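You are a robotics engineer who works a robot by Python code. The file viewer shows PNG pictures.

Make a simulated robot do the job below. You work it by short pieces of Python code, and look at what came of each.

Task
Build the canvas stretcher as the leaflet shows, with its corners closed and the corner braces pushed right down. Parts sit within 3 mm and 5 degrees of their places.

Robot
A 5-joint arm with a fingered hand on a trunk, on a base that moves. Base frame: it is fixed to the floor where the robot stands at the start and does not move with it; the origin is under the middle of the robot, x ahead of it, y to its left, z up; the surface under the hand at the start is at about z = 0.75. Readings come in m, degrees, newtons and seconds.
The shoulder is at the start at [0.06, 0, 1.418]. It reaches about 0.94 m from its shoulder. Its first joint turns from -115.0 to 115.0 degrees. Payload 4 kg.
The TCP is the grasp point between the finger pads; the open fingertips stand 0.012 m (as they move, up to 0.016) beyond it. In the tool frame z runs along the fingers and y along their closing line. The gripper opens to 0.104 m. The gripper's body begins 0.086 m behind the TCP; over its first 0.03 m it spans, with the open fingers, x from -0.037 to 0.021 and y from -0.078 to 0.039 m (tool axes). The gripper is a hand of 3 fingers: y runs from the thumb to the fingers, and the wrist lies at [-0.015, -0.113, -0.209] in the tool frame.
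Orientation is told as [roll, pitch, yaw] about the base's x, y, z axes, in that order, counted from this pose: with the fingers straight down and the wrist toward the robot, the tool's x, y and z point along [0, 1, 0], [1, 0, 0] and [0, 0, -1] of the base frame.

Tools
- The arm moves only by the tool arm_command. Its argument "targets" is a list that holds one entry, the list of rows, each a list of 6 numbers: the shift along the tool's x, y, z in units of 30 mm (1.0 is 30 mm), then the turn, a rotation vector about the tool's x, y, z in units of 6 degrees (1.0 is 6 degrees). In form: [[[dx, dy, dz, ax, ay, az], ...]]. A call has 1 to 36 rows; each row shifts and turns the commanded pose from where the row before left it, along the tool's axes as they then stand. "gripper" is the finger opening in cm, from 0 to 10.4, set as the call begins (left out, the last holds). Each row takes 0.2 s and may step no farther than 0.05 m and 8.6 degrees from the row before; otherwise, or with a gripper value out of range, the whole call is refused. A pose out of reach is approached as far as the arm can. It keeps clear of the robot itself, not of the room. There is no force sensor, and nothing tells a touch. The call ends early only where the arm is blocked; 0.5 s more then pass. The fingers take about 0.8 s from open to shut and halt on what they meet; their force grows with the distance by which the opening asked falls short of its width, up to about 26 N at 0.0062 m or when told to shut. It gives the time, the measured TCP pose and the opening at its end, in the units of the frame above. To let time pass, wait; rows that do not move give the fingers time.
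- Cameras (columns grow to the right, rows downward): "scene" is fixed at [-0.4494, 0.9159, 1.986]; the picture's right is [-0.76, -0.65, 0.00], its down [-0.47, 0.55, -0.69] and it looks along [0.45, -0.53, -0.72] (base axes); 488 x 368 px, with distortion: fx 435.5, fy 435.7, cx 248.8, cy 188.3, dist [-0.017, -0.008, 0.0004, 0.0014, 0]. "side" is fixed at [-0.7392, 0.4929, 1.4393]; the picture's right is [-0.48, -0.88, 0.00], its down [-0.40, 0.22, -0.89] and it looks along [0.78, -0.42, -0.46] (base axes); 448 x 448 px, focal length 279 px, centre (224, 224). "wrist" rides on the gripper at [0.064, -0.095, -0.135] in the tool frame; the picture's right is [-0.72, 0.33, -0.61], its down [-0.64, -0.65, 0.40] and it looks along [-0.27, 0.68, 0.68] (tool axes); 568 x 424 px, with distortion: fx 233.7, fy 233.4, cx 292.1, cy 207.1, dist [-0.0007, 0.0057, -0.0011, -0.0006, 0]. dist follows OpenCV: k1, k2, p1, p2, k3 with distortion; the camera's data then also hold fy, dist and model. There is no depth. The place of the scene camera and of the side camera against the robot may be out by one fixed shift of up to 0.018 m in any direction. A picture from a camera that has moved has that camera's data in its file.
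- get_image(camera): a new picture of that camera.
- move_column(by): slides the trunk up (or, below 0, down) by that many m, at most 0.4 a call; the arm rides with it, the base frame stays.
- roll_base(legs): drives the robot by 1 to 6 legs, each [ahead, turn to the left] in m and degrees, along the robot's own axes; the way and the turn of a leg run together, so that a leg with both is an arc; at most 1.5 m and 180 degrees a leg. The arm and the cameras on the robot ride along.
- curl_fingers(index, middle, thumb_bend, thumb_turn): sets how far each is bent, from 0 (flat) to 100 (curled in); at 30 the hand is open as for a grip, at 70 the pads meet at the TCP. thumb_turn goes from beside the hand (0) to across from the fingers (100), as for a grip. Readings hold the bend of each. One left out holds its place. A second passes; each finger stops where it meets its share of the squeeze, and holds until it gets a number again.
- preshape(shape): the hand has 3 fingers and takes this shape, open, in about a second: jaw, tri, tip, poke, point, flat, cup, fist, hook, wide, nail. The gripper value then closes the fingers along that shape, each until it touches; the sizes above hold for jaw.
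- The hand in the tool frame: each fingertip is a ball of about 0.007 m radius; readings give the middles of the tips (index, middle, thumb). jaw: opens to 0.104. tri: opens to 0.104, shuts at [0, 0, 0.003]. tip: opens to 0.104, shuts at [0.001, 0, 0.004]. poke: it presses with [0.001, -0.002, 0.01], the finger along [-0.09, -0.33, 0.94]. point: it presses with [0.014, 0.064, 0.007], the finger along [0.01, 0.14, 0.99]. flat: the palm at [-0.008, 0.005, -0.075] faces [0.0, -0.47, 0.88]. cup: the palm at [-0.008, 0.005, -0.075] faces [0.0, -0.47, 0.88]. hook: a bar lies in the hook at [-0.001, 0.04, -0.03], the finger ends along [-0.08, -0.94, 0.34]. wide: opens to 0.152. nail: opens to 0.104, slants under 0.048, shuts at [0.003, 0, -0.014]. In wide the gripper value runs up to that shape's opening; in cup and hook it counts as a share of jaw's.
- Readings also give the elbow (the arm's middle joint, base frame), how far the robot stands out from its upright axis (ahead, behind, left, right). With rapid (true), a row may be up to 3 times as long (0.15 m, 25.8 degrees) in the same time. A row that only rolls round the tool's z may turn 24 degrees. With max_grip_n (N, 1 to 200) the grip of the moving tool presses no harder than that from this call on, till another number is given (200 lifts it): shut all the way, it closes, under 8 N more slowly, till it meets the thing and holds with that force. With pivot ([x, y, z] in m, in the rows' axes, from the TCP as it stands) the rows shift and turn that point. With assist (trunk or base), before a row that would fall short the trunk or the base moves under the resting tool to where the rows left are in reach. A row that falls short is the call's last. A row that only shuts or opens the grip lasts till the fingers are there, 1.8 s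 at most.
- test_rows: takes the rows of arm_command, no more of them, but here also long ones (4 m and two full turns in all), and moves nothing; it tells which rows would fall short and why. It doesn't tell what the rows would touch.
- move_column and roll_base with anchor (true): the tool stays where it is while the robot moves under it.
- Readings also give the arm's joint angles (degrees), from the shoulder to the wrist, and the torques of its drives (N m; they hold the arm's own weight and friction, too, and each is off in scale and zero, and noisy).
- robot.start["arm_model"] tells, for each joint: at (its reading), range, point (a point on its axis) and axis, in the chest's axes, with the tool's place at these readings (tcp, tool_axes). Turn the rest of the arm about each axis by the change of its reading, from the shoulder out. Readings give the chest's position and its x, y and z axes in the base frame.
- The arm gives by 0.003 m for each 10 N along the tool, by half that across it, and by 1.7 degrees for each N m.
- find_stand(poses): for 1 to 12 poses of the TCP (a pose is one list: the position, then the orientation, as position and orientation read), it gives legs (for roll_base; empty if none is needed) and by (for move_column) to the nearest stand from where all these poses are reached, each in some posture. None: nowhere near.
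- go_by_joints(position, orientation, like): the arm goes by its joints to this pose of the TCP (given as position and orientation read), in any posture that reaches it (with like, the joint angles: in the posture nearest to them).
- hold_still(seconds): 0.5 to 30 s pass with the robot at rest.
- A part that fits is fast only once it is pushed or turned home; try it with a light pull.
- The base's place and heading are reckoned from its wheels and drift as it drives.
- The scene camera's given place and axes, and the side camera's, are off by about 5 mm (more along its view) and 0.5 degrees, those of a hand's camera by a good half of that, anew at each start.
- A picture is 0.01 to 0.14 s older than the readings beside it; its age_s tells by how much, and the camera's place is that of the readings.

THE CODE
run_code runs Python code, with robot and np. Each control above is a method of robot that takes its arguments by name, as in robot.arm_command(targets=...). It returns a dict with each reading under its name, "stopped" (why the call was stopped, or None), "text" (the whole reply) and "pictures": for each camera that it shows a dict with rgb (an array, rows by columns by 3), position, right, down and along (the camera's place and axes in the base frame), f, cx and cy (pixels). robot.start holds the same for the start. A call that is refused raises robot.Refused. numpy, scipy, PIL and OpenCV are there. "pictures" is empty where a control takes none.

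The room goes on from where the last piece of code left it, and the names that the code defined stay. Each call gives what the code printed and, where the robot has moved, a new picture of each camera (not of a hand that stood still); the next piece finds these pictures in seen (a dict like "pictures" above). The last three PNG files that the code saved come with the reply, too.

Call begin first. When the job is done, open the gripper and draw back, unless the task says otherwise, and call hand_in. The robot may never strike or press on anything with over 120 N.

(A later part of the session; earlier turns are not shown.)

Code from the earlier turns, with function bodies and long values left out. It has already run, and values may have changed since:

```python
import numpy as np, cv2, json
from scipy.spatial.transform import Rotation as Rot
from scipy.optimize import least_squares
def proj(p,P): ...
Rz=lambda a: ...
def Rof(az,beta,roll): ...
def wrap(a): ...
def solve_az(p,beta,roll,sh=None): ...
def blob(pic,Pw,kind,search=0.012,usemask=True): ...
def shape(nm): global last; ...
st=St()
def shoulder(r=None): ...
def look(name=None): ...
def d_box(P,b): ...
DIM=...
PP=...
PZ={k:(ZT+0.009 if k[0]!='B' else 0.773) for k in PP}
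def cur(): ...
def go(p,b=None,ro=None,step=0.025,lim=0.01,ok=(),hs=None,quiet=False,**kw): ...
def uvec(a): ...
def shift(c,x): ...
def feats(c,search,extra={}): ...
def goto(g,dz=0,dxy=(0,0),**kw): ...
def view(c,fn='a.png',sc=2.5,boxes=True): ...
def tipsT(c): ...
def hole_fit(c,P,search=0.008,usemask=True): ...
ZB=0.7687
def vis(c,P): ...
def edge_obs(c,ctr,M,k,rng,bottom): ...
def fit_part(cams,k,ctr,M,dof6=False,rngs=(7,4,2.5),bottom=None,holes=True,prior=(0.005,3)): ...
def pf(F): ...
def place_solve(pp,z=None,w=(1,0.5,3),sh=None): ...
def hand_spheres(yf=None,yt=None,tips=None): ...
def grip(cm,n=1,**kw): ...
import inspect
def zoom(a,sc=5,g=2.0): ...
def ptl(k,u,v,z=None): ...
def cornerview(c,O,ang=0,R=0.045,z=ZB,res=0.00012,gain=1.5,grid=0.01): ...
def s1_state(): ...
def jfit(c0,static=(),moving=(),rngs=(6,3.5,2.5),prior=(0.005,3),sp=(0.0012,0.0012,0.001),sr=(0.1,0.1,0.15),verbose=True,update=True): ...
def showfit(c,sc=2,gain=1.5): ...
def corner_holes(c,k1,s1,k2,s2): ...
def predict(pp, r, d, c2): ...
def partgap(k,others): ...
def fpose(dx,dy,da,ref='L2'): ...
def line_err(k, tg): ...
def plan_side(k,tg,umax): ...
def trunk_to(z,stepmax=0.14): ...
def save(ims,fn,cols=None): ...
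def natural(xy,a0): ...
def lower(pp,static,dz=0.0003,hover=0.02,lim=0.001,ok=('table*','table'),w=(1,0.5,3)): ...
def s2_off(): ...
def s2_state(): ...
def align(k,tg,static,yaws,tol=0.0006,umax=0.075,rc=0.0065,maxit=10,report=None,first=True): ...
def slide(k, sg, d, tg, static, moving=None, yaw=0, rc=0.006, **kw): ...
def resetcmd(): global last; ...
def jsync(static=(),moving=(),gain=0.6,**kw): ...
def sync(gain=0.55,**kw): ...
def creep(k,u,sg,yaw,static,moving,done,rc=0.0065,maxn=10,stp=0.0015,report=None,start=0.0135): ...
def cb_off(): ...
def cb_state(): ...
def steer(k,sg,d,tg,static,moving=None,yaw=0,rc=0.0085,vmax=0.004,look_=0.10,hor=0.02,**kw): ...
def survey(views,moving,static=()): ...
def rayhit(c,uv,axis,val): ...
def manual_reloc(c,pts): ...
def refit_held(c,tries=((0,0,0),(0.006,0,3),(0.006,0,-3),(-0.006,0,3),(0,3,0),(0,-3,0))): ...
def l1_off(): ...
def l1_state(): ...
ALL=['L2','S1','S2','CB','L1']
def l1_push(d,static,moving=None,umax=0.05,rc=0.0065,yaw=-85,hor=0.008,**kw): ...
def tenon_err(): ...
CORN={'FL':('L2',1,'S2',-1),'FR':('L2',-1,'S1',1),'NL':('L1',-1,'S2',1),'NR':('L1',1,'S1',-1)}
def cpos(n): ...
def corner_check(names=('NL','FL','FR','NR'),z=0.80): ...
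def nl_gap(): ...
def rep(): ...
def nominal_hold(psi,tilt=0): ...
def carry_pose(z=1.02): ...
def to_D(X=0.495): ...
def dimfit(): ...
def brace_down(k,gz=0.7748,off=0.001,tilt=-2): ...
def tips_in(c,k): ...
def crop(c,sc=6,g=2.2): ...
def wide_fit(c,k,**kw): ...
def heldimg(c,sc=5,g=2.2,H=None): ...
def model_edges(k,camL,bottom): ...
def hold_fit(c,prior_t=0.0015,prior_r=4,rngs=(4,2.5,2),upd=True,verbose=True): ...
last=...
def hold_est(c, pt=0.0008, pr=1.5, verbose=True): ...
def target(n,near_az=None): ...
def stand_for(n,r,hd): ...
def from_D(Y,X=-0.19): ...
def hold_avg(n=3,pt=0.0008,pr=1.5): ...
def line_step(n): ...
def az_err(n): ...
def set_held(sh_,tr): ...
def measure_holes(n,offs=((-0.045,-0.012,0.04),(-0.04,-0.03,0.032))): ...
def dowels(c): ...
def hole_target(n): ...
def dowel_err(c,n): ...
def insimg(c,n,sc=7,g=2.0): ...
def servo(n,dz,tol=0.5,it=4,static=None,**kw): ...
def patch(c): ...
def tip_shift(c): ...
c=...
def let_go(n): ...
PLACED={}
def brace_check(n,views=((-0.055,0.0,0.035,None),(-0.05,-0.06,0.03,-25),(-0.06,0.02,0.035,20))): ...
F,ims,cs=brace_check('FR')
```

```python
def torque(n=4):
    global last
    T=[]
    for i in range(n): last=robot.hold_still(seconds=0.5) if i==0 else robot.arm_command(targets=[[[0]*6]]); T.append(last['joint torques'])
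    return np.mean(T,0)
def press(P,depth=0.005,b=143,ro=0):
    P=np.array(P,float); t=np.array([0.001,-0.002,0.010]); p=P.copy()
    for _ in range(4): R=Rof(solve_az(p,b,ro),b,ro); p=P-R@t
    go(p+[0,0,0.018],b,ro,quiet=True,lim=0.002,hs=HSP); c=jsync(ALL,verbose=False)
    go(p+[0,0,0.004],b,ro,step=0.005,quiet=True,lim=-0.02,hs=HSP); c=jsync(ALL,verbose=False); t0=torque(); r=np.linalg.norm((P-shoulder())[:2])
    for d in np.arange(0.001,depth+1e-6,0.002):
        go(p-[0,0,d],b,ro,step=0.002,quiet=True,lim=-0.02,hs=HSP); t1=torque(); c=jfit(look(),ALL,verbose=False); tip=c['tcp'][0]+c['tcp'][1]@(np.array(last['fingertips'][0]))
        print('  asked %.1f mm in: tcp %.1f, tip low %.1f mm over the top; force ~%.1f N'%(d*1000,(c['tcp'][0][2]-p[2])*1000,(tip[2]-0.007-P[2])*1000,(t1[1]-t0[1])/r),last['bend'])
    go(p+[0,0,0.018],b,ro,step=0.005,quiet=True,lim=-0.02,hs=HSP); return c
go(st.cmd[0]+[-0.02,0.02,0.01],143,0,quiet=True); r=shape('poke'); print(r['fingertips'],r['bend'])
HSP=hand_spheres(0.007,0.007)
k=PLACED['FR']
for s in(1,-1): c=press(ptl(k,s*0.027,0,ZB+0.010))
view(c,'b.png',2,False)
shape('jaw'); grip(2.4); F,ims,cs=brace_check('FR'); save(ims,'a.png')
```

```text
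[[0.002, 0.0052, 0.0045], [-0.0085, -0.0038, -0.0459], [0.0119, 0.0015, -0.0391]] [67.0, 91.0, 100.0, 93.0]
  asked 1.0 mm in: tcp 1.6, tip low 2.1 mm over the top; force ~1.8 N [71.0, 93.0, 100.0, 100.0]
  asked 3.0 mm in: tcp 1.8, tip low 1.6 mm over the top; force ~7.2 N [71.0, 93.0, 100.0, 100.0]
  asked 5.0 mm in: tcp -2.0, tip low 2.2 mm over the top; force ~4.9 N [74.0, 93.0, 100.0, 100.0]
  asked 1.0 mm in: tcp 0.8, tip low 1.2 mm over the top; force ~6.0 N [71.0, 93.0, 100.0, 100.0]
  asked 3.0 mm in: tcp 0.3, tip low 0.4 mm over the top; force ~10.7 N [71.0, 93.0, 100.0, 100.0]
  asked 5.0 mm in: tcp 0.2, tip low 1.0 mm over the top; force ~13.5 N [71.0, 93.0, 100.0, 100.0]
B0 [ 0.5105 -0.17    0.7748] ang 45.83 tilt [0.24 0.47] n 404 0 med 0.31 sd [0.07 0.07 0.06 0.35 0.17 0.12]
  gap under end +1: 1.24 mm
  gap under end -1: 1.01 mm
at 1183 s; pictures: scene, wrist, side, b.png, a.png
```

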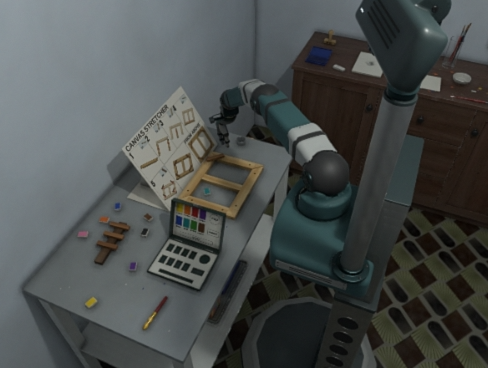

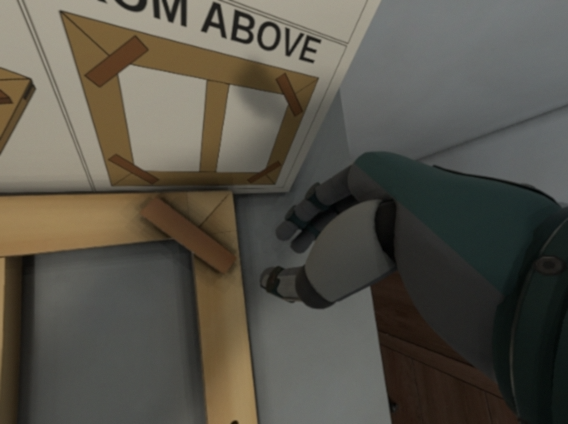

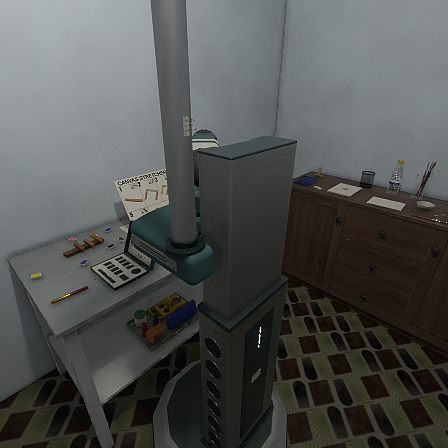

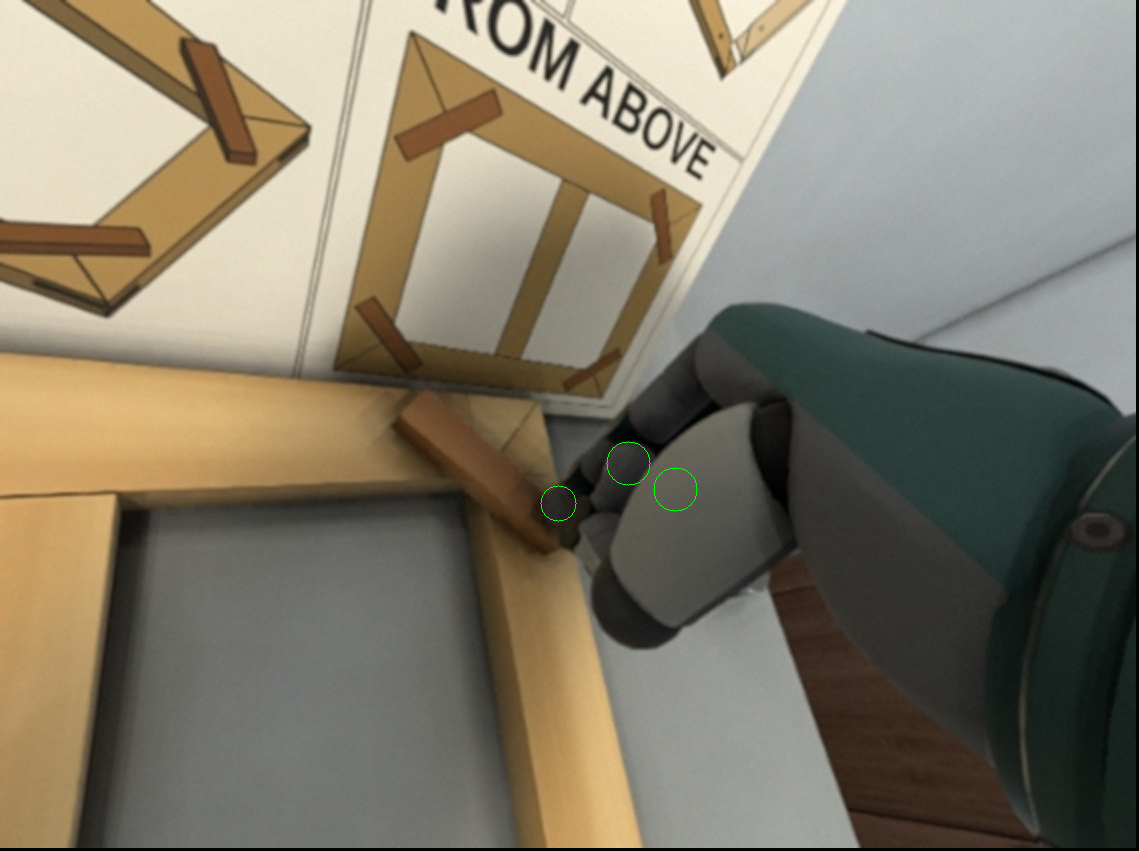

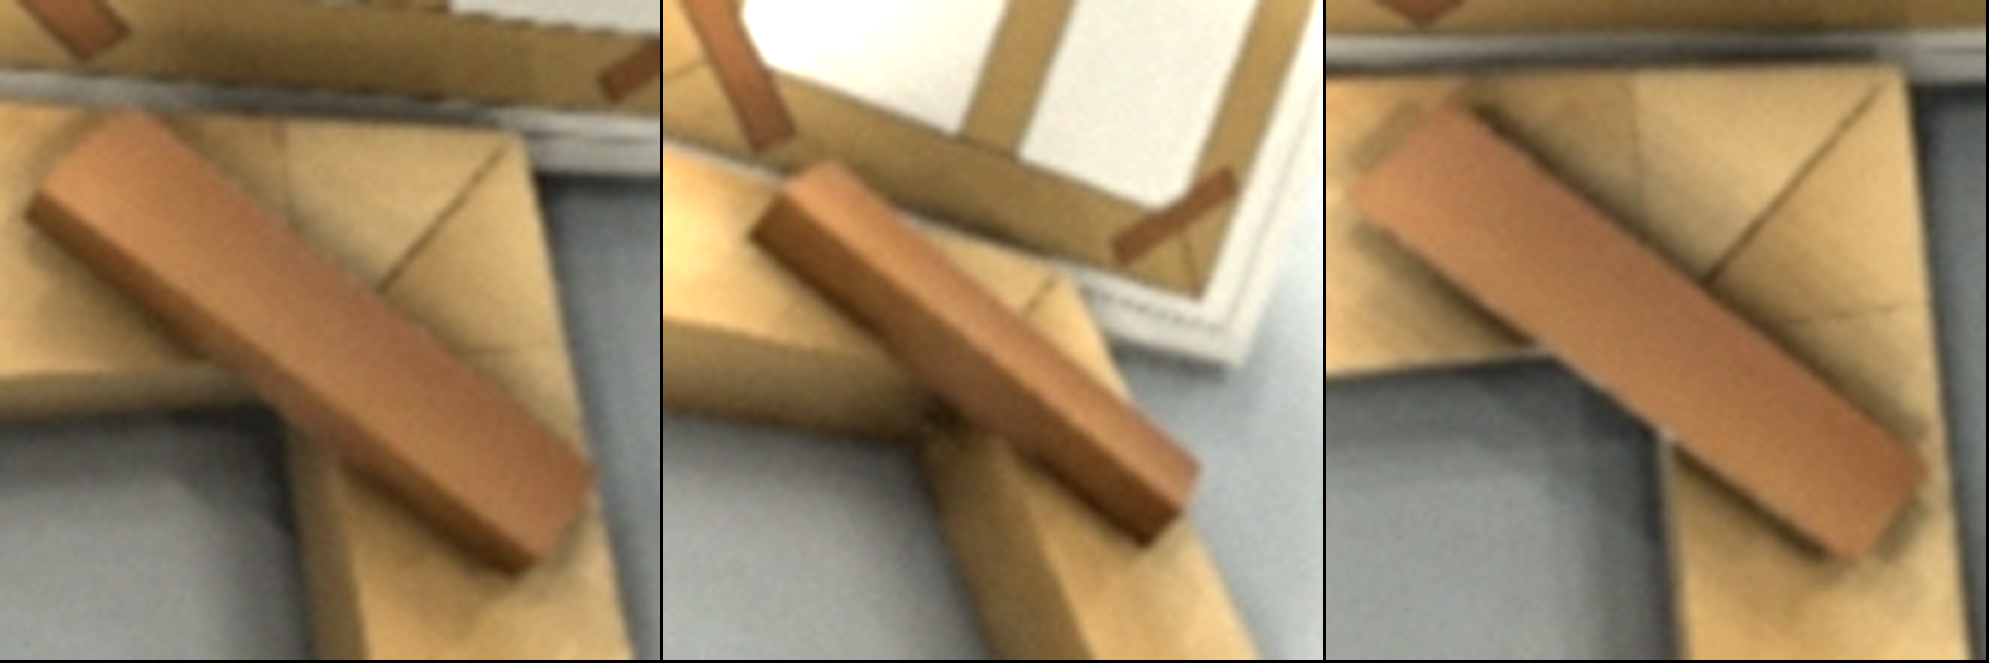

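```python
def bundle(cams,planar,free6,rngs=(3.5,2.5,2),update=True):
    nc=len(cams); x=np.zeros(6*nc+3*len(planar)+6*len(free6)); pw=np.r_[np.tile(np.r_[0.001,0.001,0.001,np.radians([0.1,0.1,0.12])],nc),np.tile([0.002,0.002,np.radians(1)],len(planar)),np.tile(np.r_[0.003,0.003,0.004,np.radians([2,2,2])],len(free6))]
    def part(k,x):
        v=PP[k]
        if k in planar: i=6*nc+3*planar.index(k); return np.array([v[0]+x[i],v[1]+x[i+1],PZ[k]]),Rz(v[2]+np.degrees(x[i+2]))
        i=6*nc+3*len(planar)+6*free6.index(k); return np.array([v[0],v[1],PZ[k]])+x[i:i+3],Rz(v[2])@Rot.from_rotvec(x[i+3:i+6]).as_matrix()
    def hidden(c,P,k,x):
        out=np.zeros(len(P),bool); ts=np.linspace(0.002,0.06,16); D=c['position']-P; D/=np.linalg.norm(D,axis=1)[:,None]
        for kk in free6:
            if kk==k: continue
            ctr,M=part(kk,x); Q=(P[:,None,:]+ts[None,:,None]*D[:,None,:]).reshape(-1,3); out|=(d_box(Q,(ctr,M,np.array(DIM[kk])/2)).reshape(len(P),-1).min(1)<0.0025)|(d_box(P,(ctr,M,np.array(DIM[kk])/2))<0.003)
        return out
    LM=[feats(c,0.004) for c in cams]
    for rng in rngs:
        O=[]
        for j,c0 in enumerate(cams):
            c=shift(c0,x[6*j:6*j+6])
            for k in planar+free6:
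                ctr,M=part(k,x); e=edge_obs(c,ctr,M,k,rng,k in free6)
                if e:
                    A=[np.array([o[i] for o in e]) for i in range(3)]; ok=~hidden(c,ctr+A[0]@M.T,k,x)
                    if ok.any(): O.append((j,k,[a[ok] for a in A]))
        def f(x):
            C=[shift(c0,x[6*j:6*j+6]) for j,c0 in enumerate(cams)]; Pt={k:part(k,x) for k in planar+free6}
            r=[((proj(C[j],Pt[k][0]+e[0]@Pt[k][1].T)-e[2])*e[1]).sum(1)/0.5 for j,k,e in O]
            for c,ob in zip(C,LM):
                if ob: r.append(((proj(c,np.array([o[1] for o in ob]))-np.array([o[2] for o in ob]))/0.5).ravel())
            return np.concatenate(r+[x/pw])
        sol=least_squares(f,x,loss='cauchy',f_scale=1.2,x_scale=0.001,max_nfev=25); x=sol.x
    out={}
    for k in planar+free6:
        ctr,M=part(k,x); out[k]=(ctr,M); a=np.degrees(np.arctan2(M[1,0],M[0,0]))
        if k in free6: print(k,np.round(ctr,4),'ang %.2f'%a,'gaps mm',[round(float(((ctr+M@[s*0.027,0,-DIM[k][2]/2])[2]-ZB)*1000),2) for s in(1,-1)],'roll %.1f'%np.degrees(np.arcsin(M[2,1])))
        elif update: print(k,'moved',np.round((ctr[:2]-PP[k][:2])*1000,1),'%.2f'%wrap(a-PP[k][2]))
        if update: PP[k]=[float(ctr[0]),float(ctr[1]),float(a)]
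    return out,[shift(c0,x[6*j:6*j+6]) for j,c0 in enumerate(cams)]
m=ptl('B0',0,0,ZB+0.01); d=m-shoulder(); az=np.degrees(np.arctan2(d[1],d[0]))
go(m-0.055*uvec(az+90)-0.04*uvec(az)+[0,0,0.05],125,0,quiet=True); go(m-0.06*uvec(az+90)-0.035*uvec(az)+[0,0,0.03],100,0,lim=0.008); cl=jsync(ALL); print(np.round(cl['position']-m,3))
out,cs2=bundle(cs+[cl],['L2','S1'],['B0'])
uv=proj(cl,[m])[0].astype(int); save([zoom(cl['rgb'][uv[1]-60:uv[1]+60,uv[0]-70:uv[0]+70],8,2.5)],'a.png')
```

```text
at [ 0.4475 -0.1975  0.8087] b 100.0 ro 0.0 err mm [ 2.  -1.1  0.1] deg [ 0.2 -0.1 -0.1] w 0.0239 {}
cam [ 0.2  0.9 -1. ] lm 17 | L2 n51 h0 m0.18; S1 n75 h0 m0.43; S2 n0 h0 m9.00; CB n0 h0 m9.00; L1 n0 h0 m9.00;
[-0.136  0.129  0.063]
L2 moved [0.4 0.1] -0.15
S1 moved [ 2.2 -2. ] -0.03
B0 [ 0.5114 -0.1715  0.7745] ang 46.03 gaps mm [0.87, 0.87] roll -0.1
at 1186 s; pictures: scene, wrist, side, a.png
```

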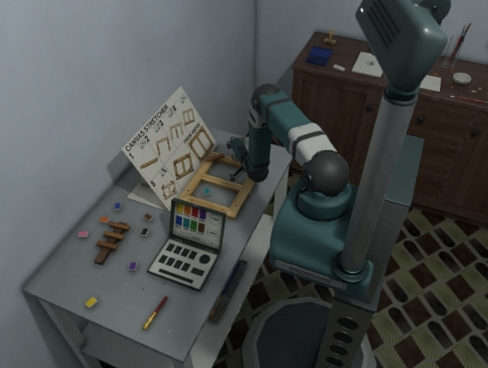

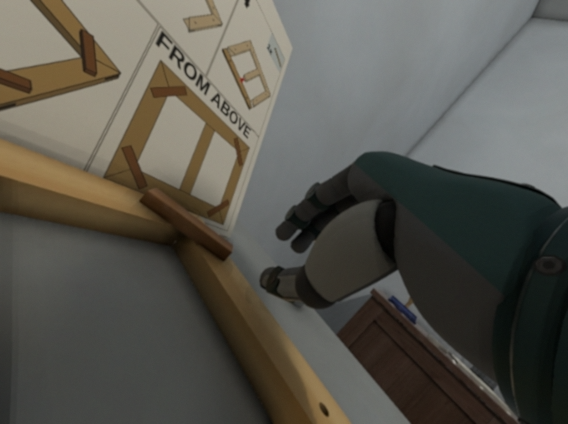

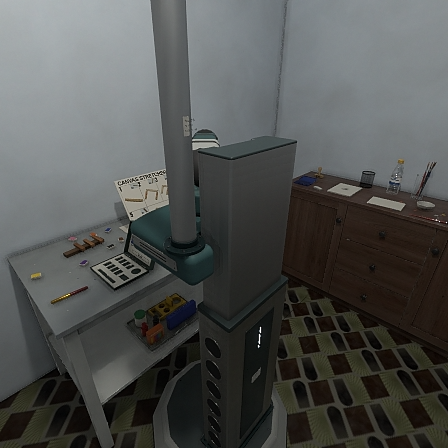

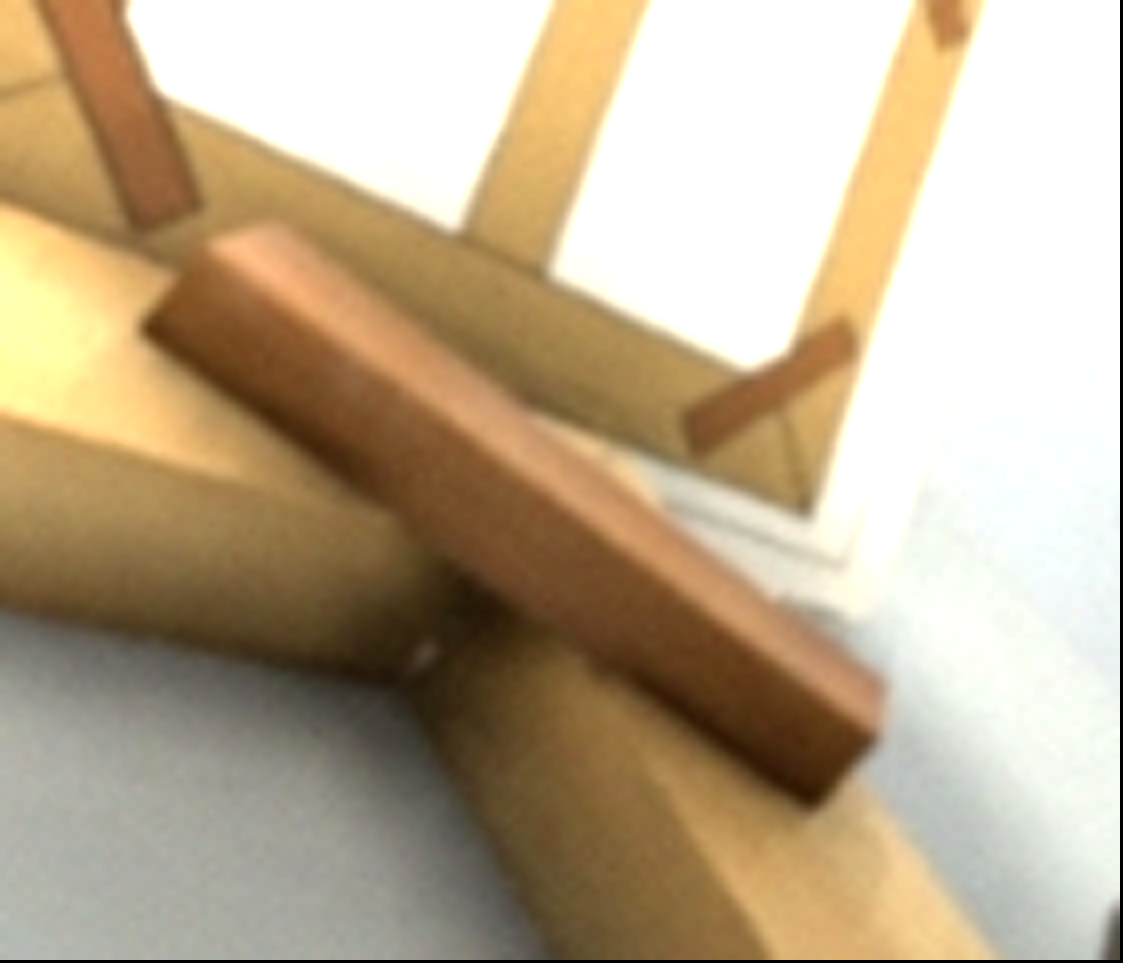

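```python
st.noholes=()
def topview(xy,z=0.88,yaw=-60,b=178):
    p=np.array([xy[0],xy[1],z]); az=solve_az(p,b,0)
    for _ in range(5): ro=wrap(az-yaw); az=solve_az(p,b,ro)
    go(p,b,ro,quiet=True)
go(st.cmd[0]+[-0.03,0.03,0.06],130,0,quiet=True)
cams=[]
for xy,z,yaw in(((0.30,-0.12),0.89,-60),((0.38,-0.20),0.88,-30)):
    topview(xy,z,yaw); c=jsync([],ALL); s1_state(); s2_state(); cb_state(); l1_state(); cams.append(c)
def fourcorners(c,res=0.00018): return [cornerview(c,cpos(n)[0][:2]+0.008*np.sign(cpos(n)[0][:2]-[0.425,-0.057]),R=0.044,res=res) for n in('NL','FL','FR','NR')]
save([showfit(c,1.7) for c in cams],'a.png'); save(fourcorners(cams[0]),'b.png')
```

```text
cam [-0.4  0.1 -1.6] lm 0 | L2 n113 h0 m0.13 (0.5297 -0.0567 90.74); S1 n100 h0 m0.08 (0.4312 -0.1927 1.08); S2 n60 h0 m0.06 (0.4285 0.0728 -178.92); CB n94 h0 m0.31 (0.4270 -0.0593 0.55); L1 n127 h0 m0.20 (0.3265 -0.0596 -89.33);
S1 rel: to go -1.7 mm; outward offset far 2.1 near 3.4 mm; ang 0.35
S2 rel: to go -2.4 mm; outward offset far -0.6 near -1.9 mm; ang 0.34
CB rel: to go 0.7 mm; left of line far -1.6 near -1.0 mm; ang -0.18
L1 rel: to go left -0.9 right -0.6 mm; left of line -0.3 mm; ang -0.07
cam [-2.   0.2 -0.6] lm 3 | L2 n114 h0 m0.16 (0.5288 -0.0565 90.62); S1 n106 h0 m0.22 (0.4302 -0.1925 1.08); S2 n0 h0 m9.00 (0.4285 0.0728 -178.92); CB n94 h0 m0.05 (0.4264 -0.0589 0.47); L1 n108 h0 m0.06 (0.3255 -0.0595 -89.38); [S2 not updated]
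S1 rel: to go -1.9 mm; outward offset far 2.1 near 3.7 mm; ang 0.46
S2 rel: to go -3.1 mm; outward offset far -0.9 near -2.5 mm; ang 0.46
CB rel: to go 0.5 mm; left of line far -1.6 near -1.1 mm; ang -0.15
L1 rel: to go left -0.6 right -0.6 mm; left of line -0.8 mm; ang -0.00
at 1193 s; pictures: scene, wrist, side, a.png, b.png
```

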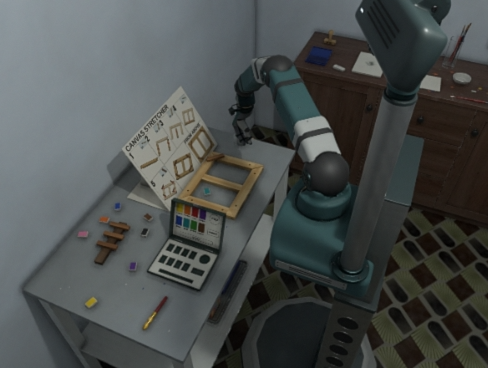

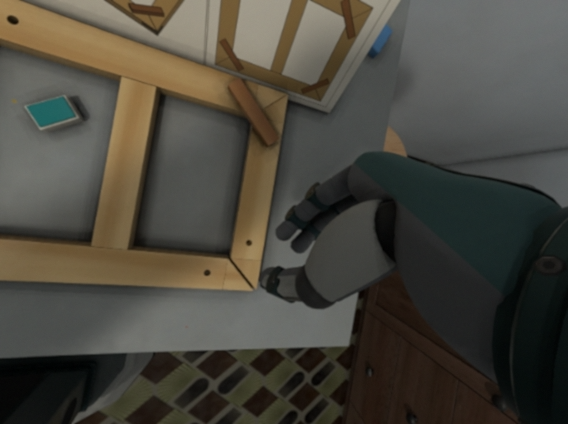

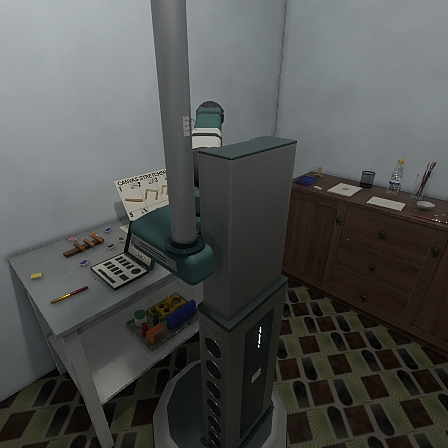

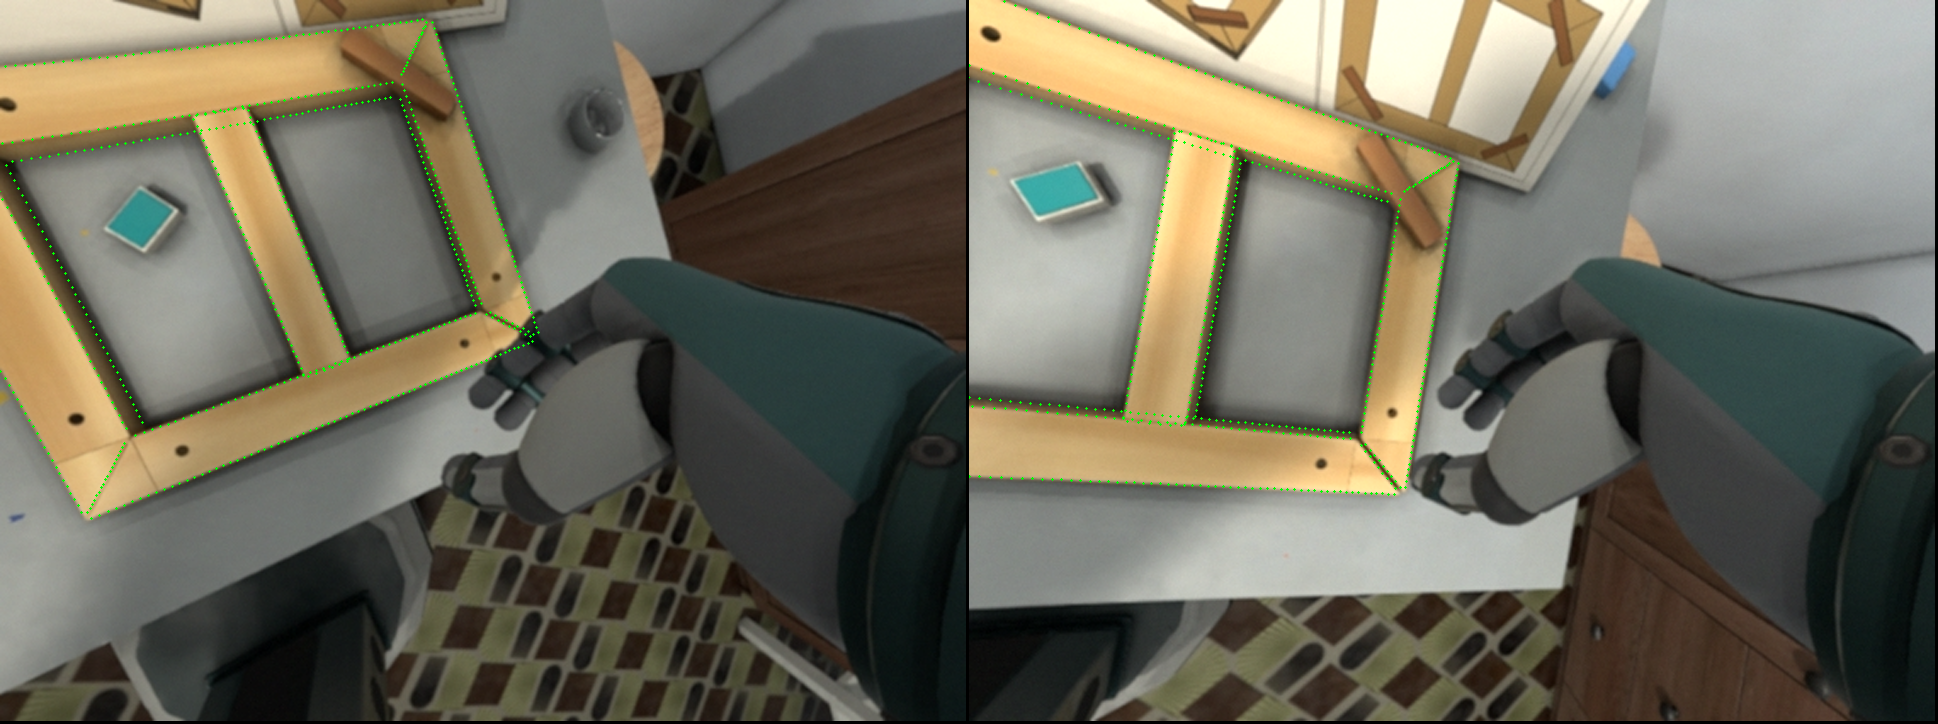

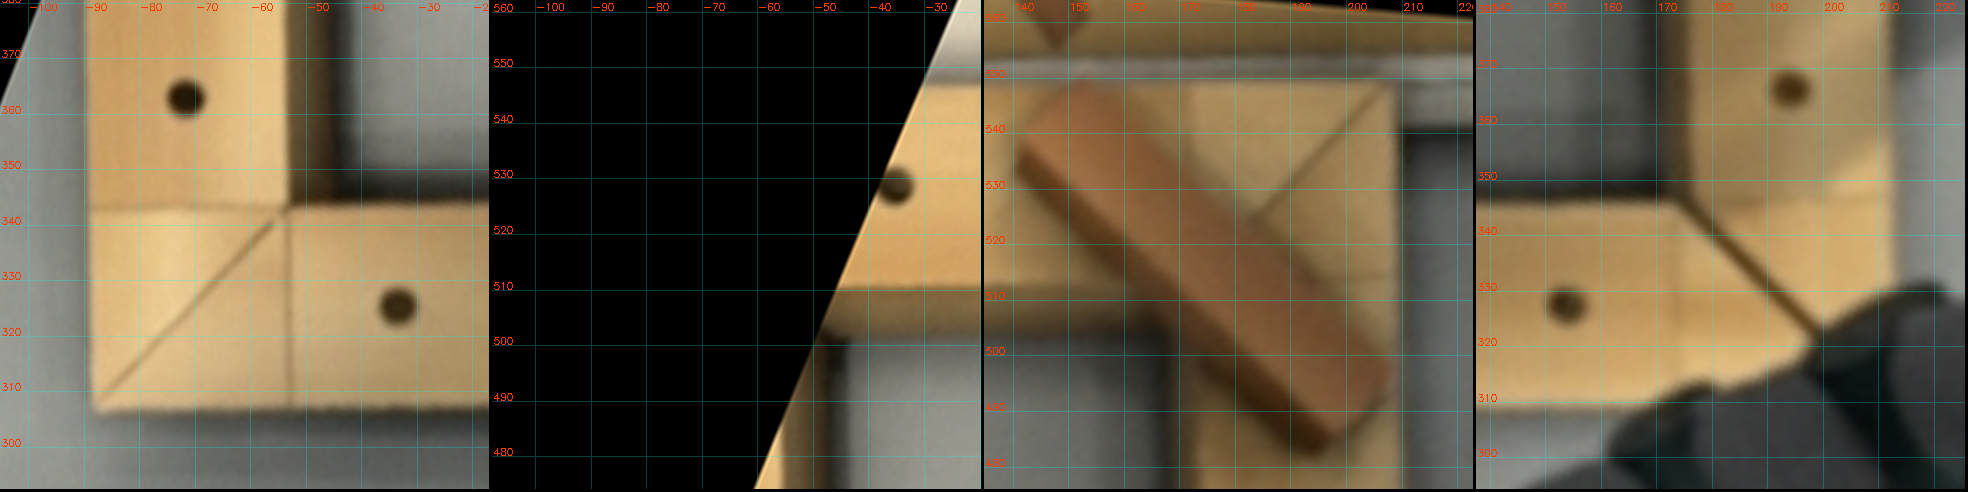

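```python
import linecache,re
defs={}
for fn,ent in list(linecache.cache.items()):
    if not str(fn).startswith('code') or len(ent)<3: continue
    for i,l in enumerate(ent[2]):
        mm=re.match(r'def (\w+)\(',l)
        if mm: defs.setdefault(mm.group(1),[]).append((int(fn[4:]),i))
print({k:[a for a,b in sorted(v)] for k,v in defs.items() if len(v)>1 and max(v)[0]>=69})
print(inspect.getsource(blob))
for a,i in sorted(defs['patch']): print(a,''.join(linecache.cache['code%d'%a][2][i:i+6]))
```

```text
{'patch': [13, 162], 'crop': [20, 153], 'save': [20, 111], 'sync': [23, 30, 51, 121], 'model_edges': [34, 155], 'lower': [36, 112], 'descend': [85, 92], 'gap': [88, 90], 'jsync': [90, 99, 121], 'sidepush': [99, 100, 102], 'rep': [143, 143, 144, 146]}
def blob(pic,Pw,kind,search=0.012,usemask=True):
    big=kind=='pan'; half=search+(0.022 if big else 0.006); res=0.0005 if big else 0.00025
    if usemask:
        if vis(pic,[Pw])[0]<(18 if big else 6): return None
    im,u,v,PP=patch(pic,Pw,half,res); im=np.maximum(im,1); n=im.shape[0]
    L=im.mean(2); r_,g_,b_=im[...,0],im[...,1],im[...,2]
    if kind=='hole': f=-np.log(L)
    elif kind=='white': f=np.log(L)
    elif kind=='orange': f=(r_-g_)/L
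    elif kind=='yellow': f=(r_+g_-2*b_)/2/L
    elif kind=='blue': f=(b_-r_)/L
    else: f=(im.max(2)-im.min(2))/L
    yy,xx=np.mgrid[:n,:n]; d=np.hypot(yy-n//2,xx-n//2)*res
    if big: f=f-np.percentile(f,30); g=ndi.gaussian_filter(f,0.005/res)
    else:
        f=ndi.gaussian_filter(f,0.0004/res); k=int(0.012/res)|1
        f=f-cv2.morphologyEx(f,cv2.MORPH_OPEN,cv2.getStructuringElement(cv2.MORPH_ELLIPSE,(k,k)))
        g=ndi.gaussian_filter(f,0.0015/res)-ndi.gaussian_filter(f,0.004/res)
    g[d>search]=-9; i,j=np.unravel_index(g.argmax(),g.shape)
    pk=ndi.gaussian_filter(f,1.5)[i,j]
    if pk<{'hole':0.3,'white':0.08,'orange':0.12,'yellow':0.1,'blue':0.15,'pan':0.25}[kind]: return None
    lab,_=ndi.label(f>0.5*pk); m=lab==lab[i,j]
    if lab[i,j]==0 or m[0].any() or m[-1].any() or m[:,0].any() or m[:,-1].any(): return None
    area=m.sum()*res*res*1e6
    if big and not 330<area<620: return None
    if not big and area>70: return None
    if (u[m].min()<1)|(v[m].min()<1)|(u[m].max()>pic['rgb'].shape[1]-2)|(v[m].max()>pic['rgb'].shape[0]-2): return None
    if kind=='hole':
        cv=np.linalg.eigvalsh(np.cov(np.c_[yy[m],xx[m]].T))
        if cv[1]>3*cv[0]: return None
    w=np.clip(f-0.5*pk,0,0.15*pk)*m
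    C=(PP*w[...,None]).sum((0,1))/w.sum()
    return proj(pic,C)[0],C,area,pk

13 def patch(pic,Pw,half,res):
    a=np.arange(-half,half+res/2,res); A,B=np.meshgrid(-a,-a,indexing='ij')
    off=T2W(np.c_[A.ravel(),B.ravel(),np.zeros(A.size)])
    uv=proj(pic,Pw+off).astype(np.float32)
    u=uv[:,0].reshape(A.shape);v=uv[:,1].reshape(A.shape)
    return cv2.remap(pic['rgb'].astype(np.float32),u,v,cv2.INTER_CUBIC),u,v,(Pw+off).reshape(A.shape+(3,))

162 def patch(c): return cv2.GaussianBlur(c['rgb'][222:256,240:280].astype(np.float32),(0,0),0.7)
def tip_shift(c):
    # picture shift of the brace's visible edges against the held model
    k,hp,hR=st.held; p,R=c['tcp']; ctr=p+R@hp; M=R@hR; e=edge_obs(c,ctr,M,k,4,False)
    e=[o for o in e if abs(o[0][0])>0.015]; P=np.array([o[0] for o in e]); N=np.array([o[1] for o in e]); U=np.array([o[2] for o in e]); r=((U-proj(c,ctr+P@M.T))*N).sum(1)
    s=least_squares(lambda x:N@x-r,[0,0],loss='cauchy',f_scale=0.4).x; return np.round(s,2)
at 1193 s; pictures: none, as the robot has not moved
```

```python
exec(''.join(linecache.cache['code13'][2][sorted(defs['patch'])[0][1]:][:5]))
_hole_fit0=hole_fit
def hole_fit(c,P,search=0.008,usemask=True):
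    for k in PLACED.values():
        if np.linalg.norm((np.array(P)-ptl(k,0,0,ZB))[:2])<0.034: return None
    return _hole_fit0(c,P,search,usemask)
def frame_survey(views=(((0.30,-0.12),0.93,-60),((0.38,-0.20),0.92,-30),((0.40,-0.06),0.88,-20))):
    cams=[]
    for xy,z,yaw in views:
        try: topview(xy,z,yaw)
        except ValueError as e: print('skip',str(e)[:60]); continue
        c=jsync([],ALL,update=False,verbose=False); cams.append(c)
    for k in ALL:
        V=[(c['fit'][k]['v'],c['fit'][k]['n']) for c in cams if c['fit'][k]['n']>85 and c['fit'][k]['med']<0.3]
        if V: v=np.array([a for a,b in V]); v[:,2]=v[0,2]+wrap(v[:,2]-v[0,2]); print(k,np.round(v.mean(0),4),'+-',np.round(v.std(0)*[1000,1000,1],2),len(V)); PP[k]=[float(a) for a in v.mean(0)]
    s1_state(); s2_state(); cb_state(); l1_state()
    for n in CORN:
        if n in PLACED: continue
        for c in cams:
            k1,s1,k2,s2=CORN[n]
            if min(vis(c,np.array(cpos(n)[2:])))>8: print(n,end=' '); corner_holes(c,*CORN[n])
    return cams
cams=frame_survey(); save([showfit(c,1.7) for c in cams[:2]],'a.png'); save(fourcorners(cams[0]),'b.png')
```

```text
L2 [ 0.5289 -0.0567 90.6778] +- [0.04 0.14 0.04] 3
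S1 [ 0.4302 -0.1925  1.0518] +- [0.19 0.04 0.02] 2
S2 [   0.4271    0.0733 -179.0384] +- [0. 0. 0.] 1
CB [ 0.4263 -0.0588  0.4409] +- [0.17 0.2  0.02] 3
L1 [  0.3254  -0.0589 -89.4014] +- [0.16 0.17 0.01] 3
S1 rel: to go -1.7 mm; outward offset far 2.0 near 3.3 mm; ang 0.37
S2 rel: to go -1.8 mm; outward offset far -0.3 near -1.3 mm; ang 0.28
CB rel: to go 0.6 mm; left of line far -1.3 near -0.5 mm; ang -0.24
L1 rel: to go left -0.7 right -0.3 mm; left of line 0.1 mm; ang -0.08
FL hole missing
NL hole missing
NL hole missing
NR hole missing
NR hole missing
at 1197 s; pictures: scene, wrist, side, a.png, b.png
```

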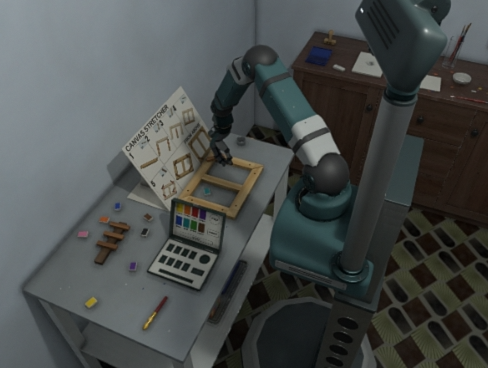

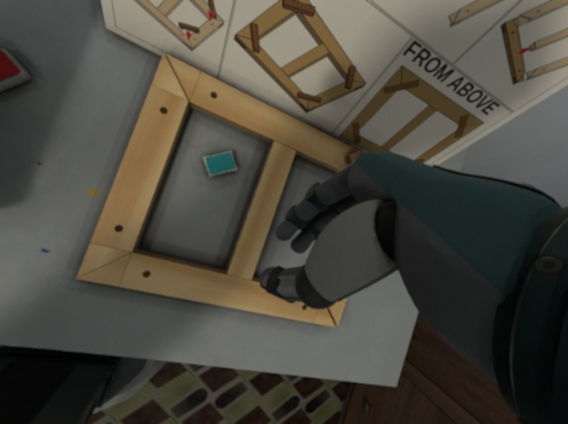

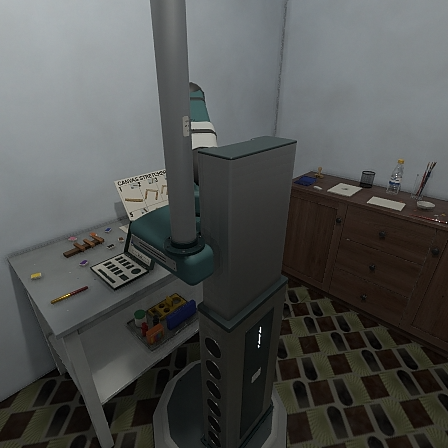

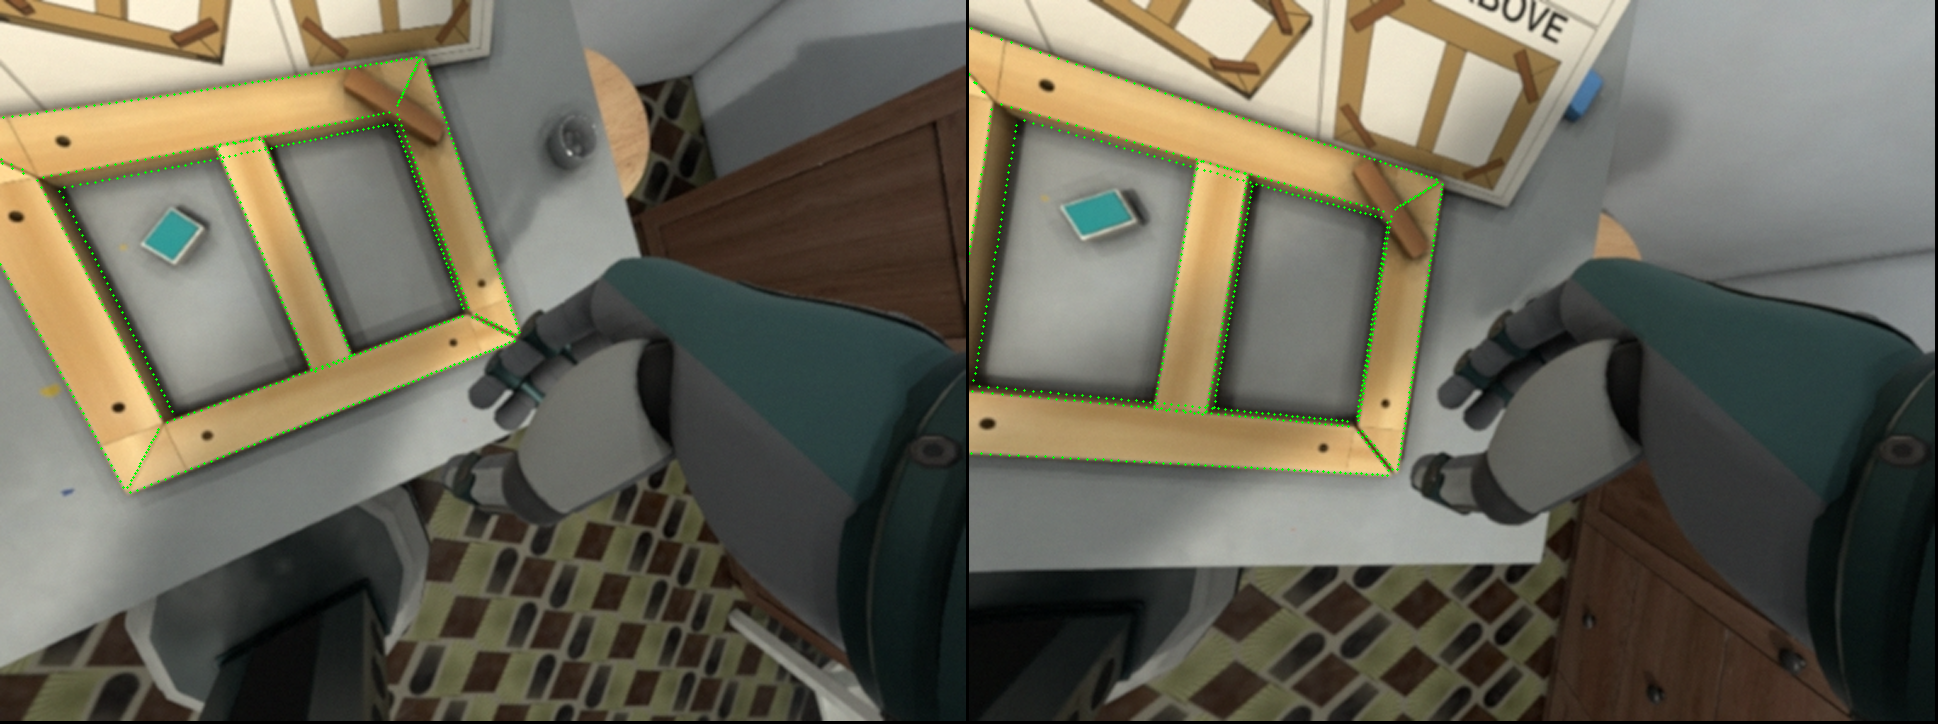

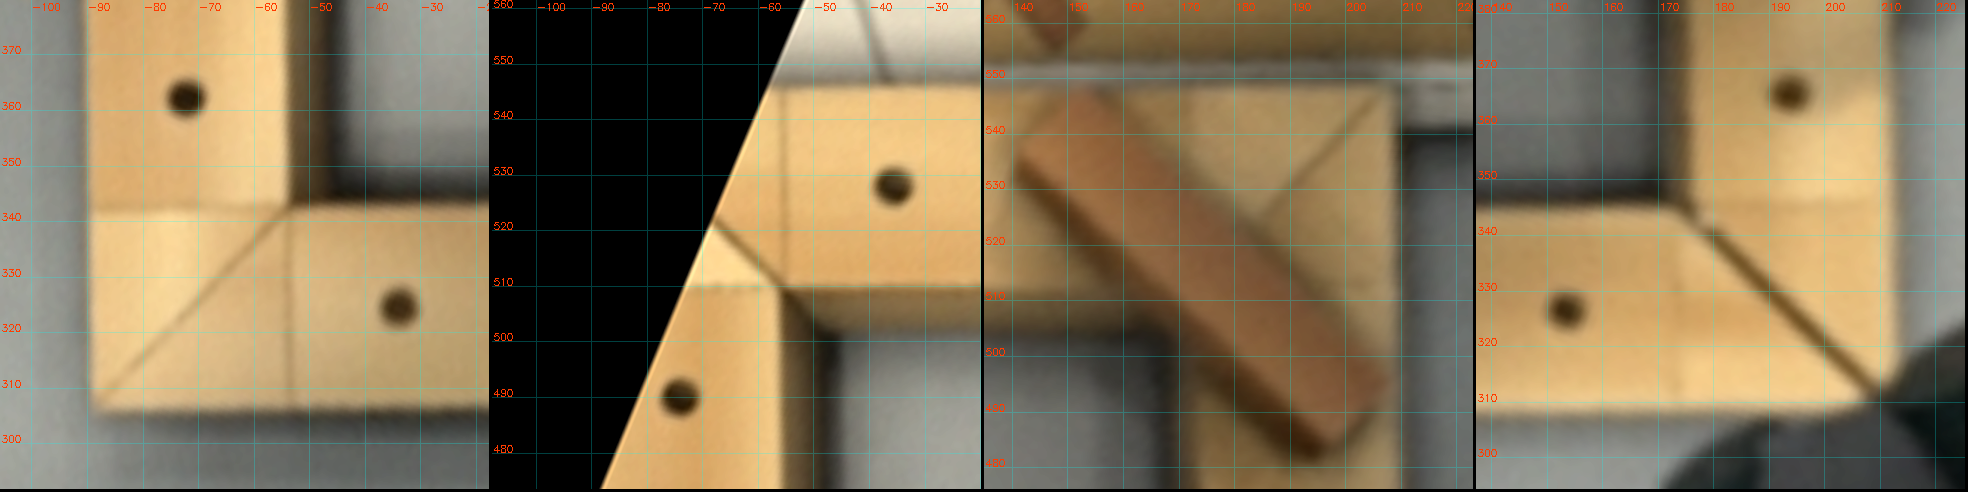

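```python
import linecache, inspect
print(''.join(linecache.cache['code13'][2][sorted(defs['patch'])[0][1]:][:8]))
exec(''.join(linecache.cache['code13'][2][sorted(defs['patch'])[0][1]:][:6]))
print(sorted(defs.keys()))
```

```text
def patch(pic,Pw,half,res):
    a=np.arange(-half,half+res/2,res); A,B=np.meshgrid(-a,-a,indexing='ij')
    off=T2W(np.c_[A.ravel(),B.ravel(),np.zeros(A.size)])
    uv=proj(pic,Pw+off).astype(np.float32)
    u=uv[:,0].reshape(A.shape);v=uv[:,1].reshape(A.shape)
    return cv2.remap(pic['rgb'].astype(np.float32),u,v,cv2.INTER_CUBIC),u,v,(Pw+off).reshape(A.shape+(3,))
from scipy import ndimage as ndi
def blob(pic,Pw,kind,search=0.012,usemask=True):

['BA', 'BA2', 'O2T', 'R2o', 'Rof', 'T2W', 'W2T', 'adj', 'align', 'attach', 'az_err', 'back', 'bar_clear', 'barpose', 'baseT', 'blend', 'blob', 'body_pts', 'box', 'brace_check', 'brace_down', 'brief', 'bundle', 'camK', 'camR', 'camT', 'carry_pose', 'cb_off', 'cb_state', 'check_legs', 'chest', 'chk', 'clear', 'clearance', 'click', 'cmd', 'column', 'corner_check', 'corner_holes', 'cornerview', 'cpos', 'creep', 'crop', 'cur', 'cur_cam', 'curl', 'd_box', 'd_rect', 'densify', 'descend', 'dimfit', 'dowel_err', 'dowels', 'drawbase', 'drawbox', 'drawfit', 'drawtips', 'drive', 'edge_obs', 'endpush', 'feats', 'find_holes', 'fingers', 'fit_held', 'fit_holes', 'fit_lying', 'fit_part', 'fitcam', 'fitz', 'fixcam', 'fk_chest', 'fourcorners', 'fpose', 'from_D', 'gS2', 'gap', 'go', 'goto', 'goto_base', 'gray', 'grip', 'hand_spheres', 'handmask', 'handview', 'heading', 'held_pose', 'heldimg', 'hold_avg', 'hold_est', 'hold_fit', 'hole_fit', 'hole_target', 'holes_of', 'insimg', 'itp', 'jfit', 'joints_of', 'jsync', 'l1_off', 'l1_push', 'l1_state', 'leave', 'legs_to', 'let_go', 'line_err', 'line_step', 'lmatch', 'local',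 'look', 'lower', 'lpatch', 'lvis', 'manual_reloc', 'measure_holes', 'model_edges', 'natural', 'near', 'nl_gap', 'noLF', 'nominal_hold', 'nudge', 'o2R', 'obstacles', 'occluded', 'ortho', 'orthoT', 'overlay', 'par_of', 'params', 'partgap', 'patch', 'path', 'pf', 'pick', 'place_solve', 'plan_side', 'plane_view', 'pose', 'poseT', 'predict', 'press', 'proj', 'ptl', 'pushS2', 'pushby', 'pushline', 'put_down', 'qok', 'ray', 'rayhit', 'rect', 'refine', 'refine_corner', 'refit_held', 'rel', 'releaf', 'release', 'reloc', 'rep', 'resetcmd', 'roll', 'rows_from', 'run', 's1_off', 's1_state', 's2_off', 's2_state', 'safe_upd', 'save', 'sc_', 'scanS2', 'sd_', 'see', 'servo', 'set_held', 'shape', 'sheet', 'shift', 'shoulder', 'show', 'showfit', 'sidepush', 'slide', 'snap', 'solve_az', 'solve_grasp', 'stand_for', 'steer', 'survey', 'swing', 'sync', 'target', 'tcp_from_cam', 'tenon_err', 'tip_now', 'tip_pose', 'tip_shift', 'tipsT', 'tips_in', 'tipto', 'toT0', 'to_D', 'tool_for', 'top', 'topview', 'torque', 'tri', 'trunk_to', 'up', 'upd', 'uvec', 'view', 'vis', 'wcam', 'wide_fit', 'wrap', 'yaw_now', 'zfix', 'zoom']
at 1197 s; pictures: none, as the robot has not moved
```

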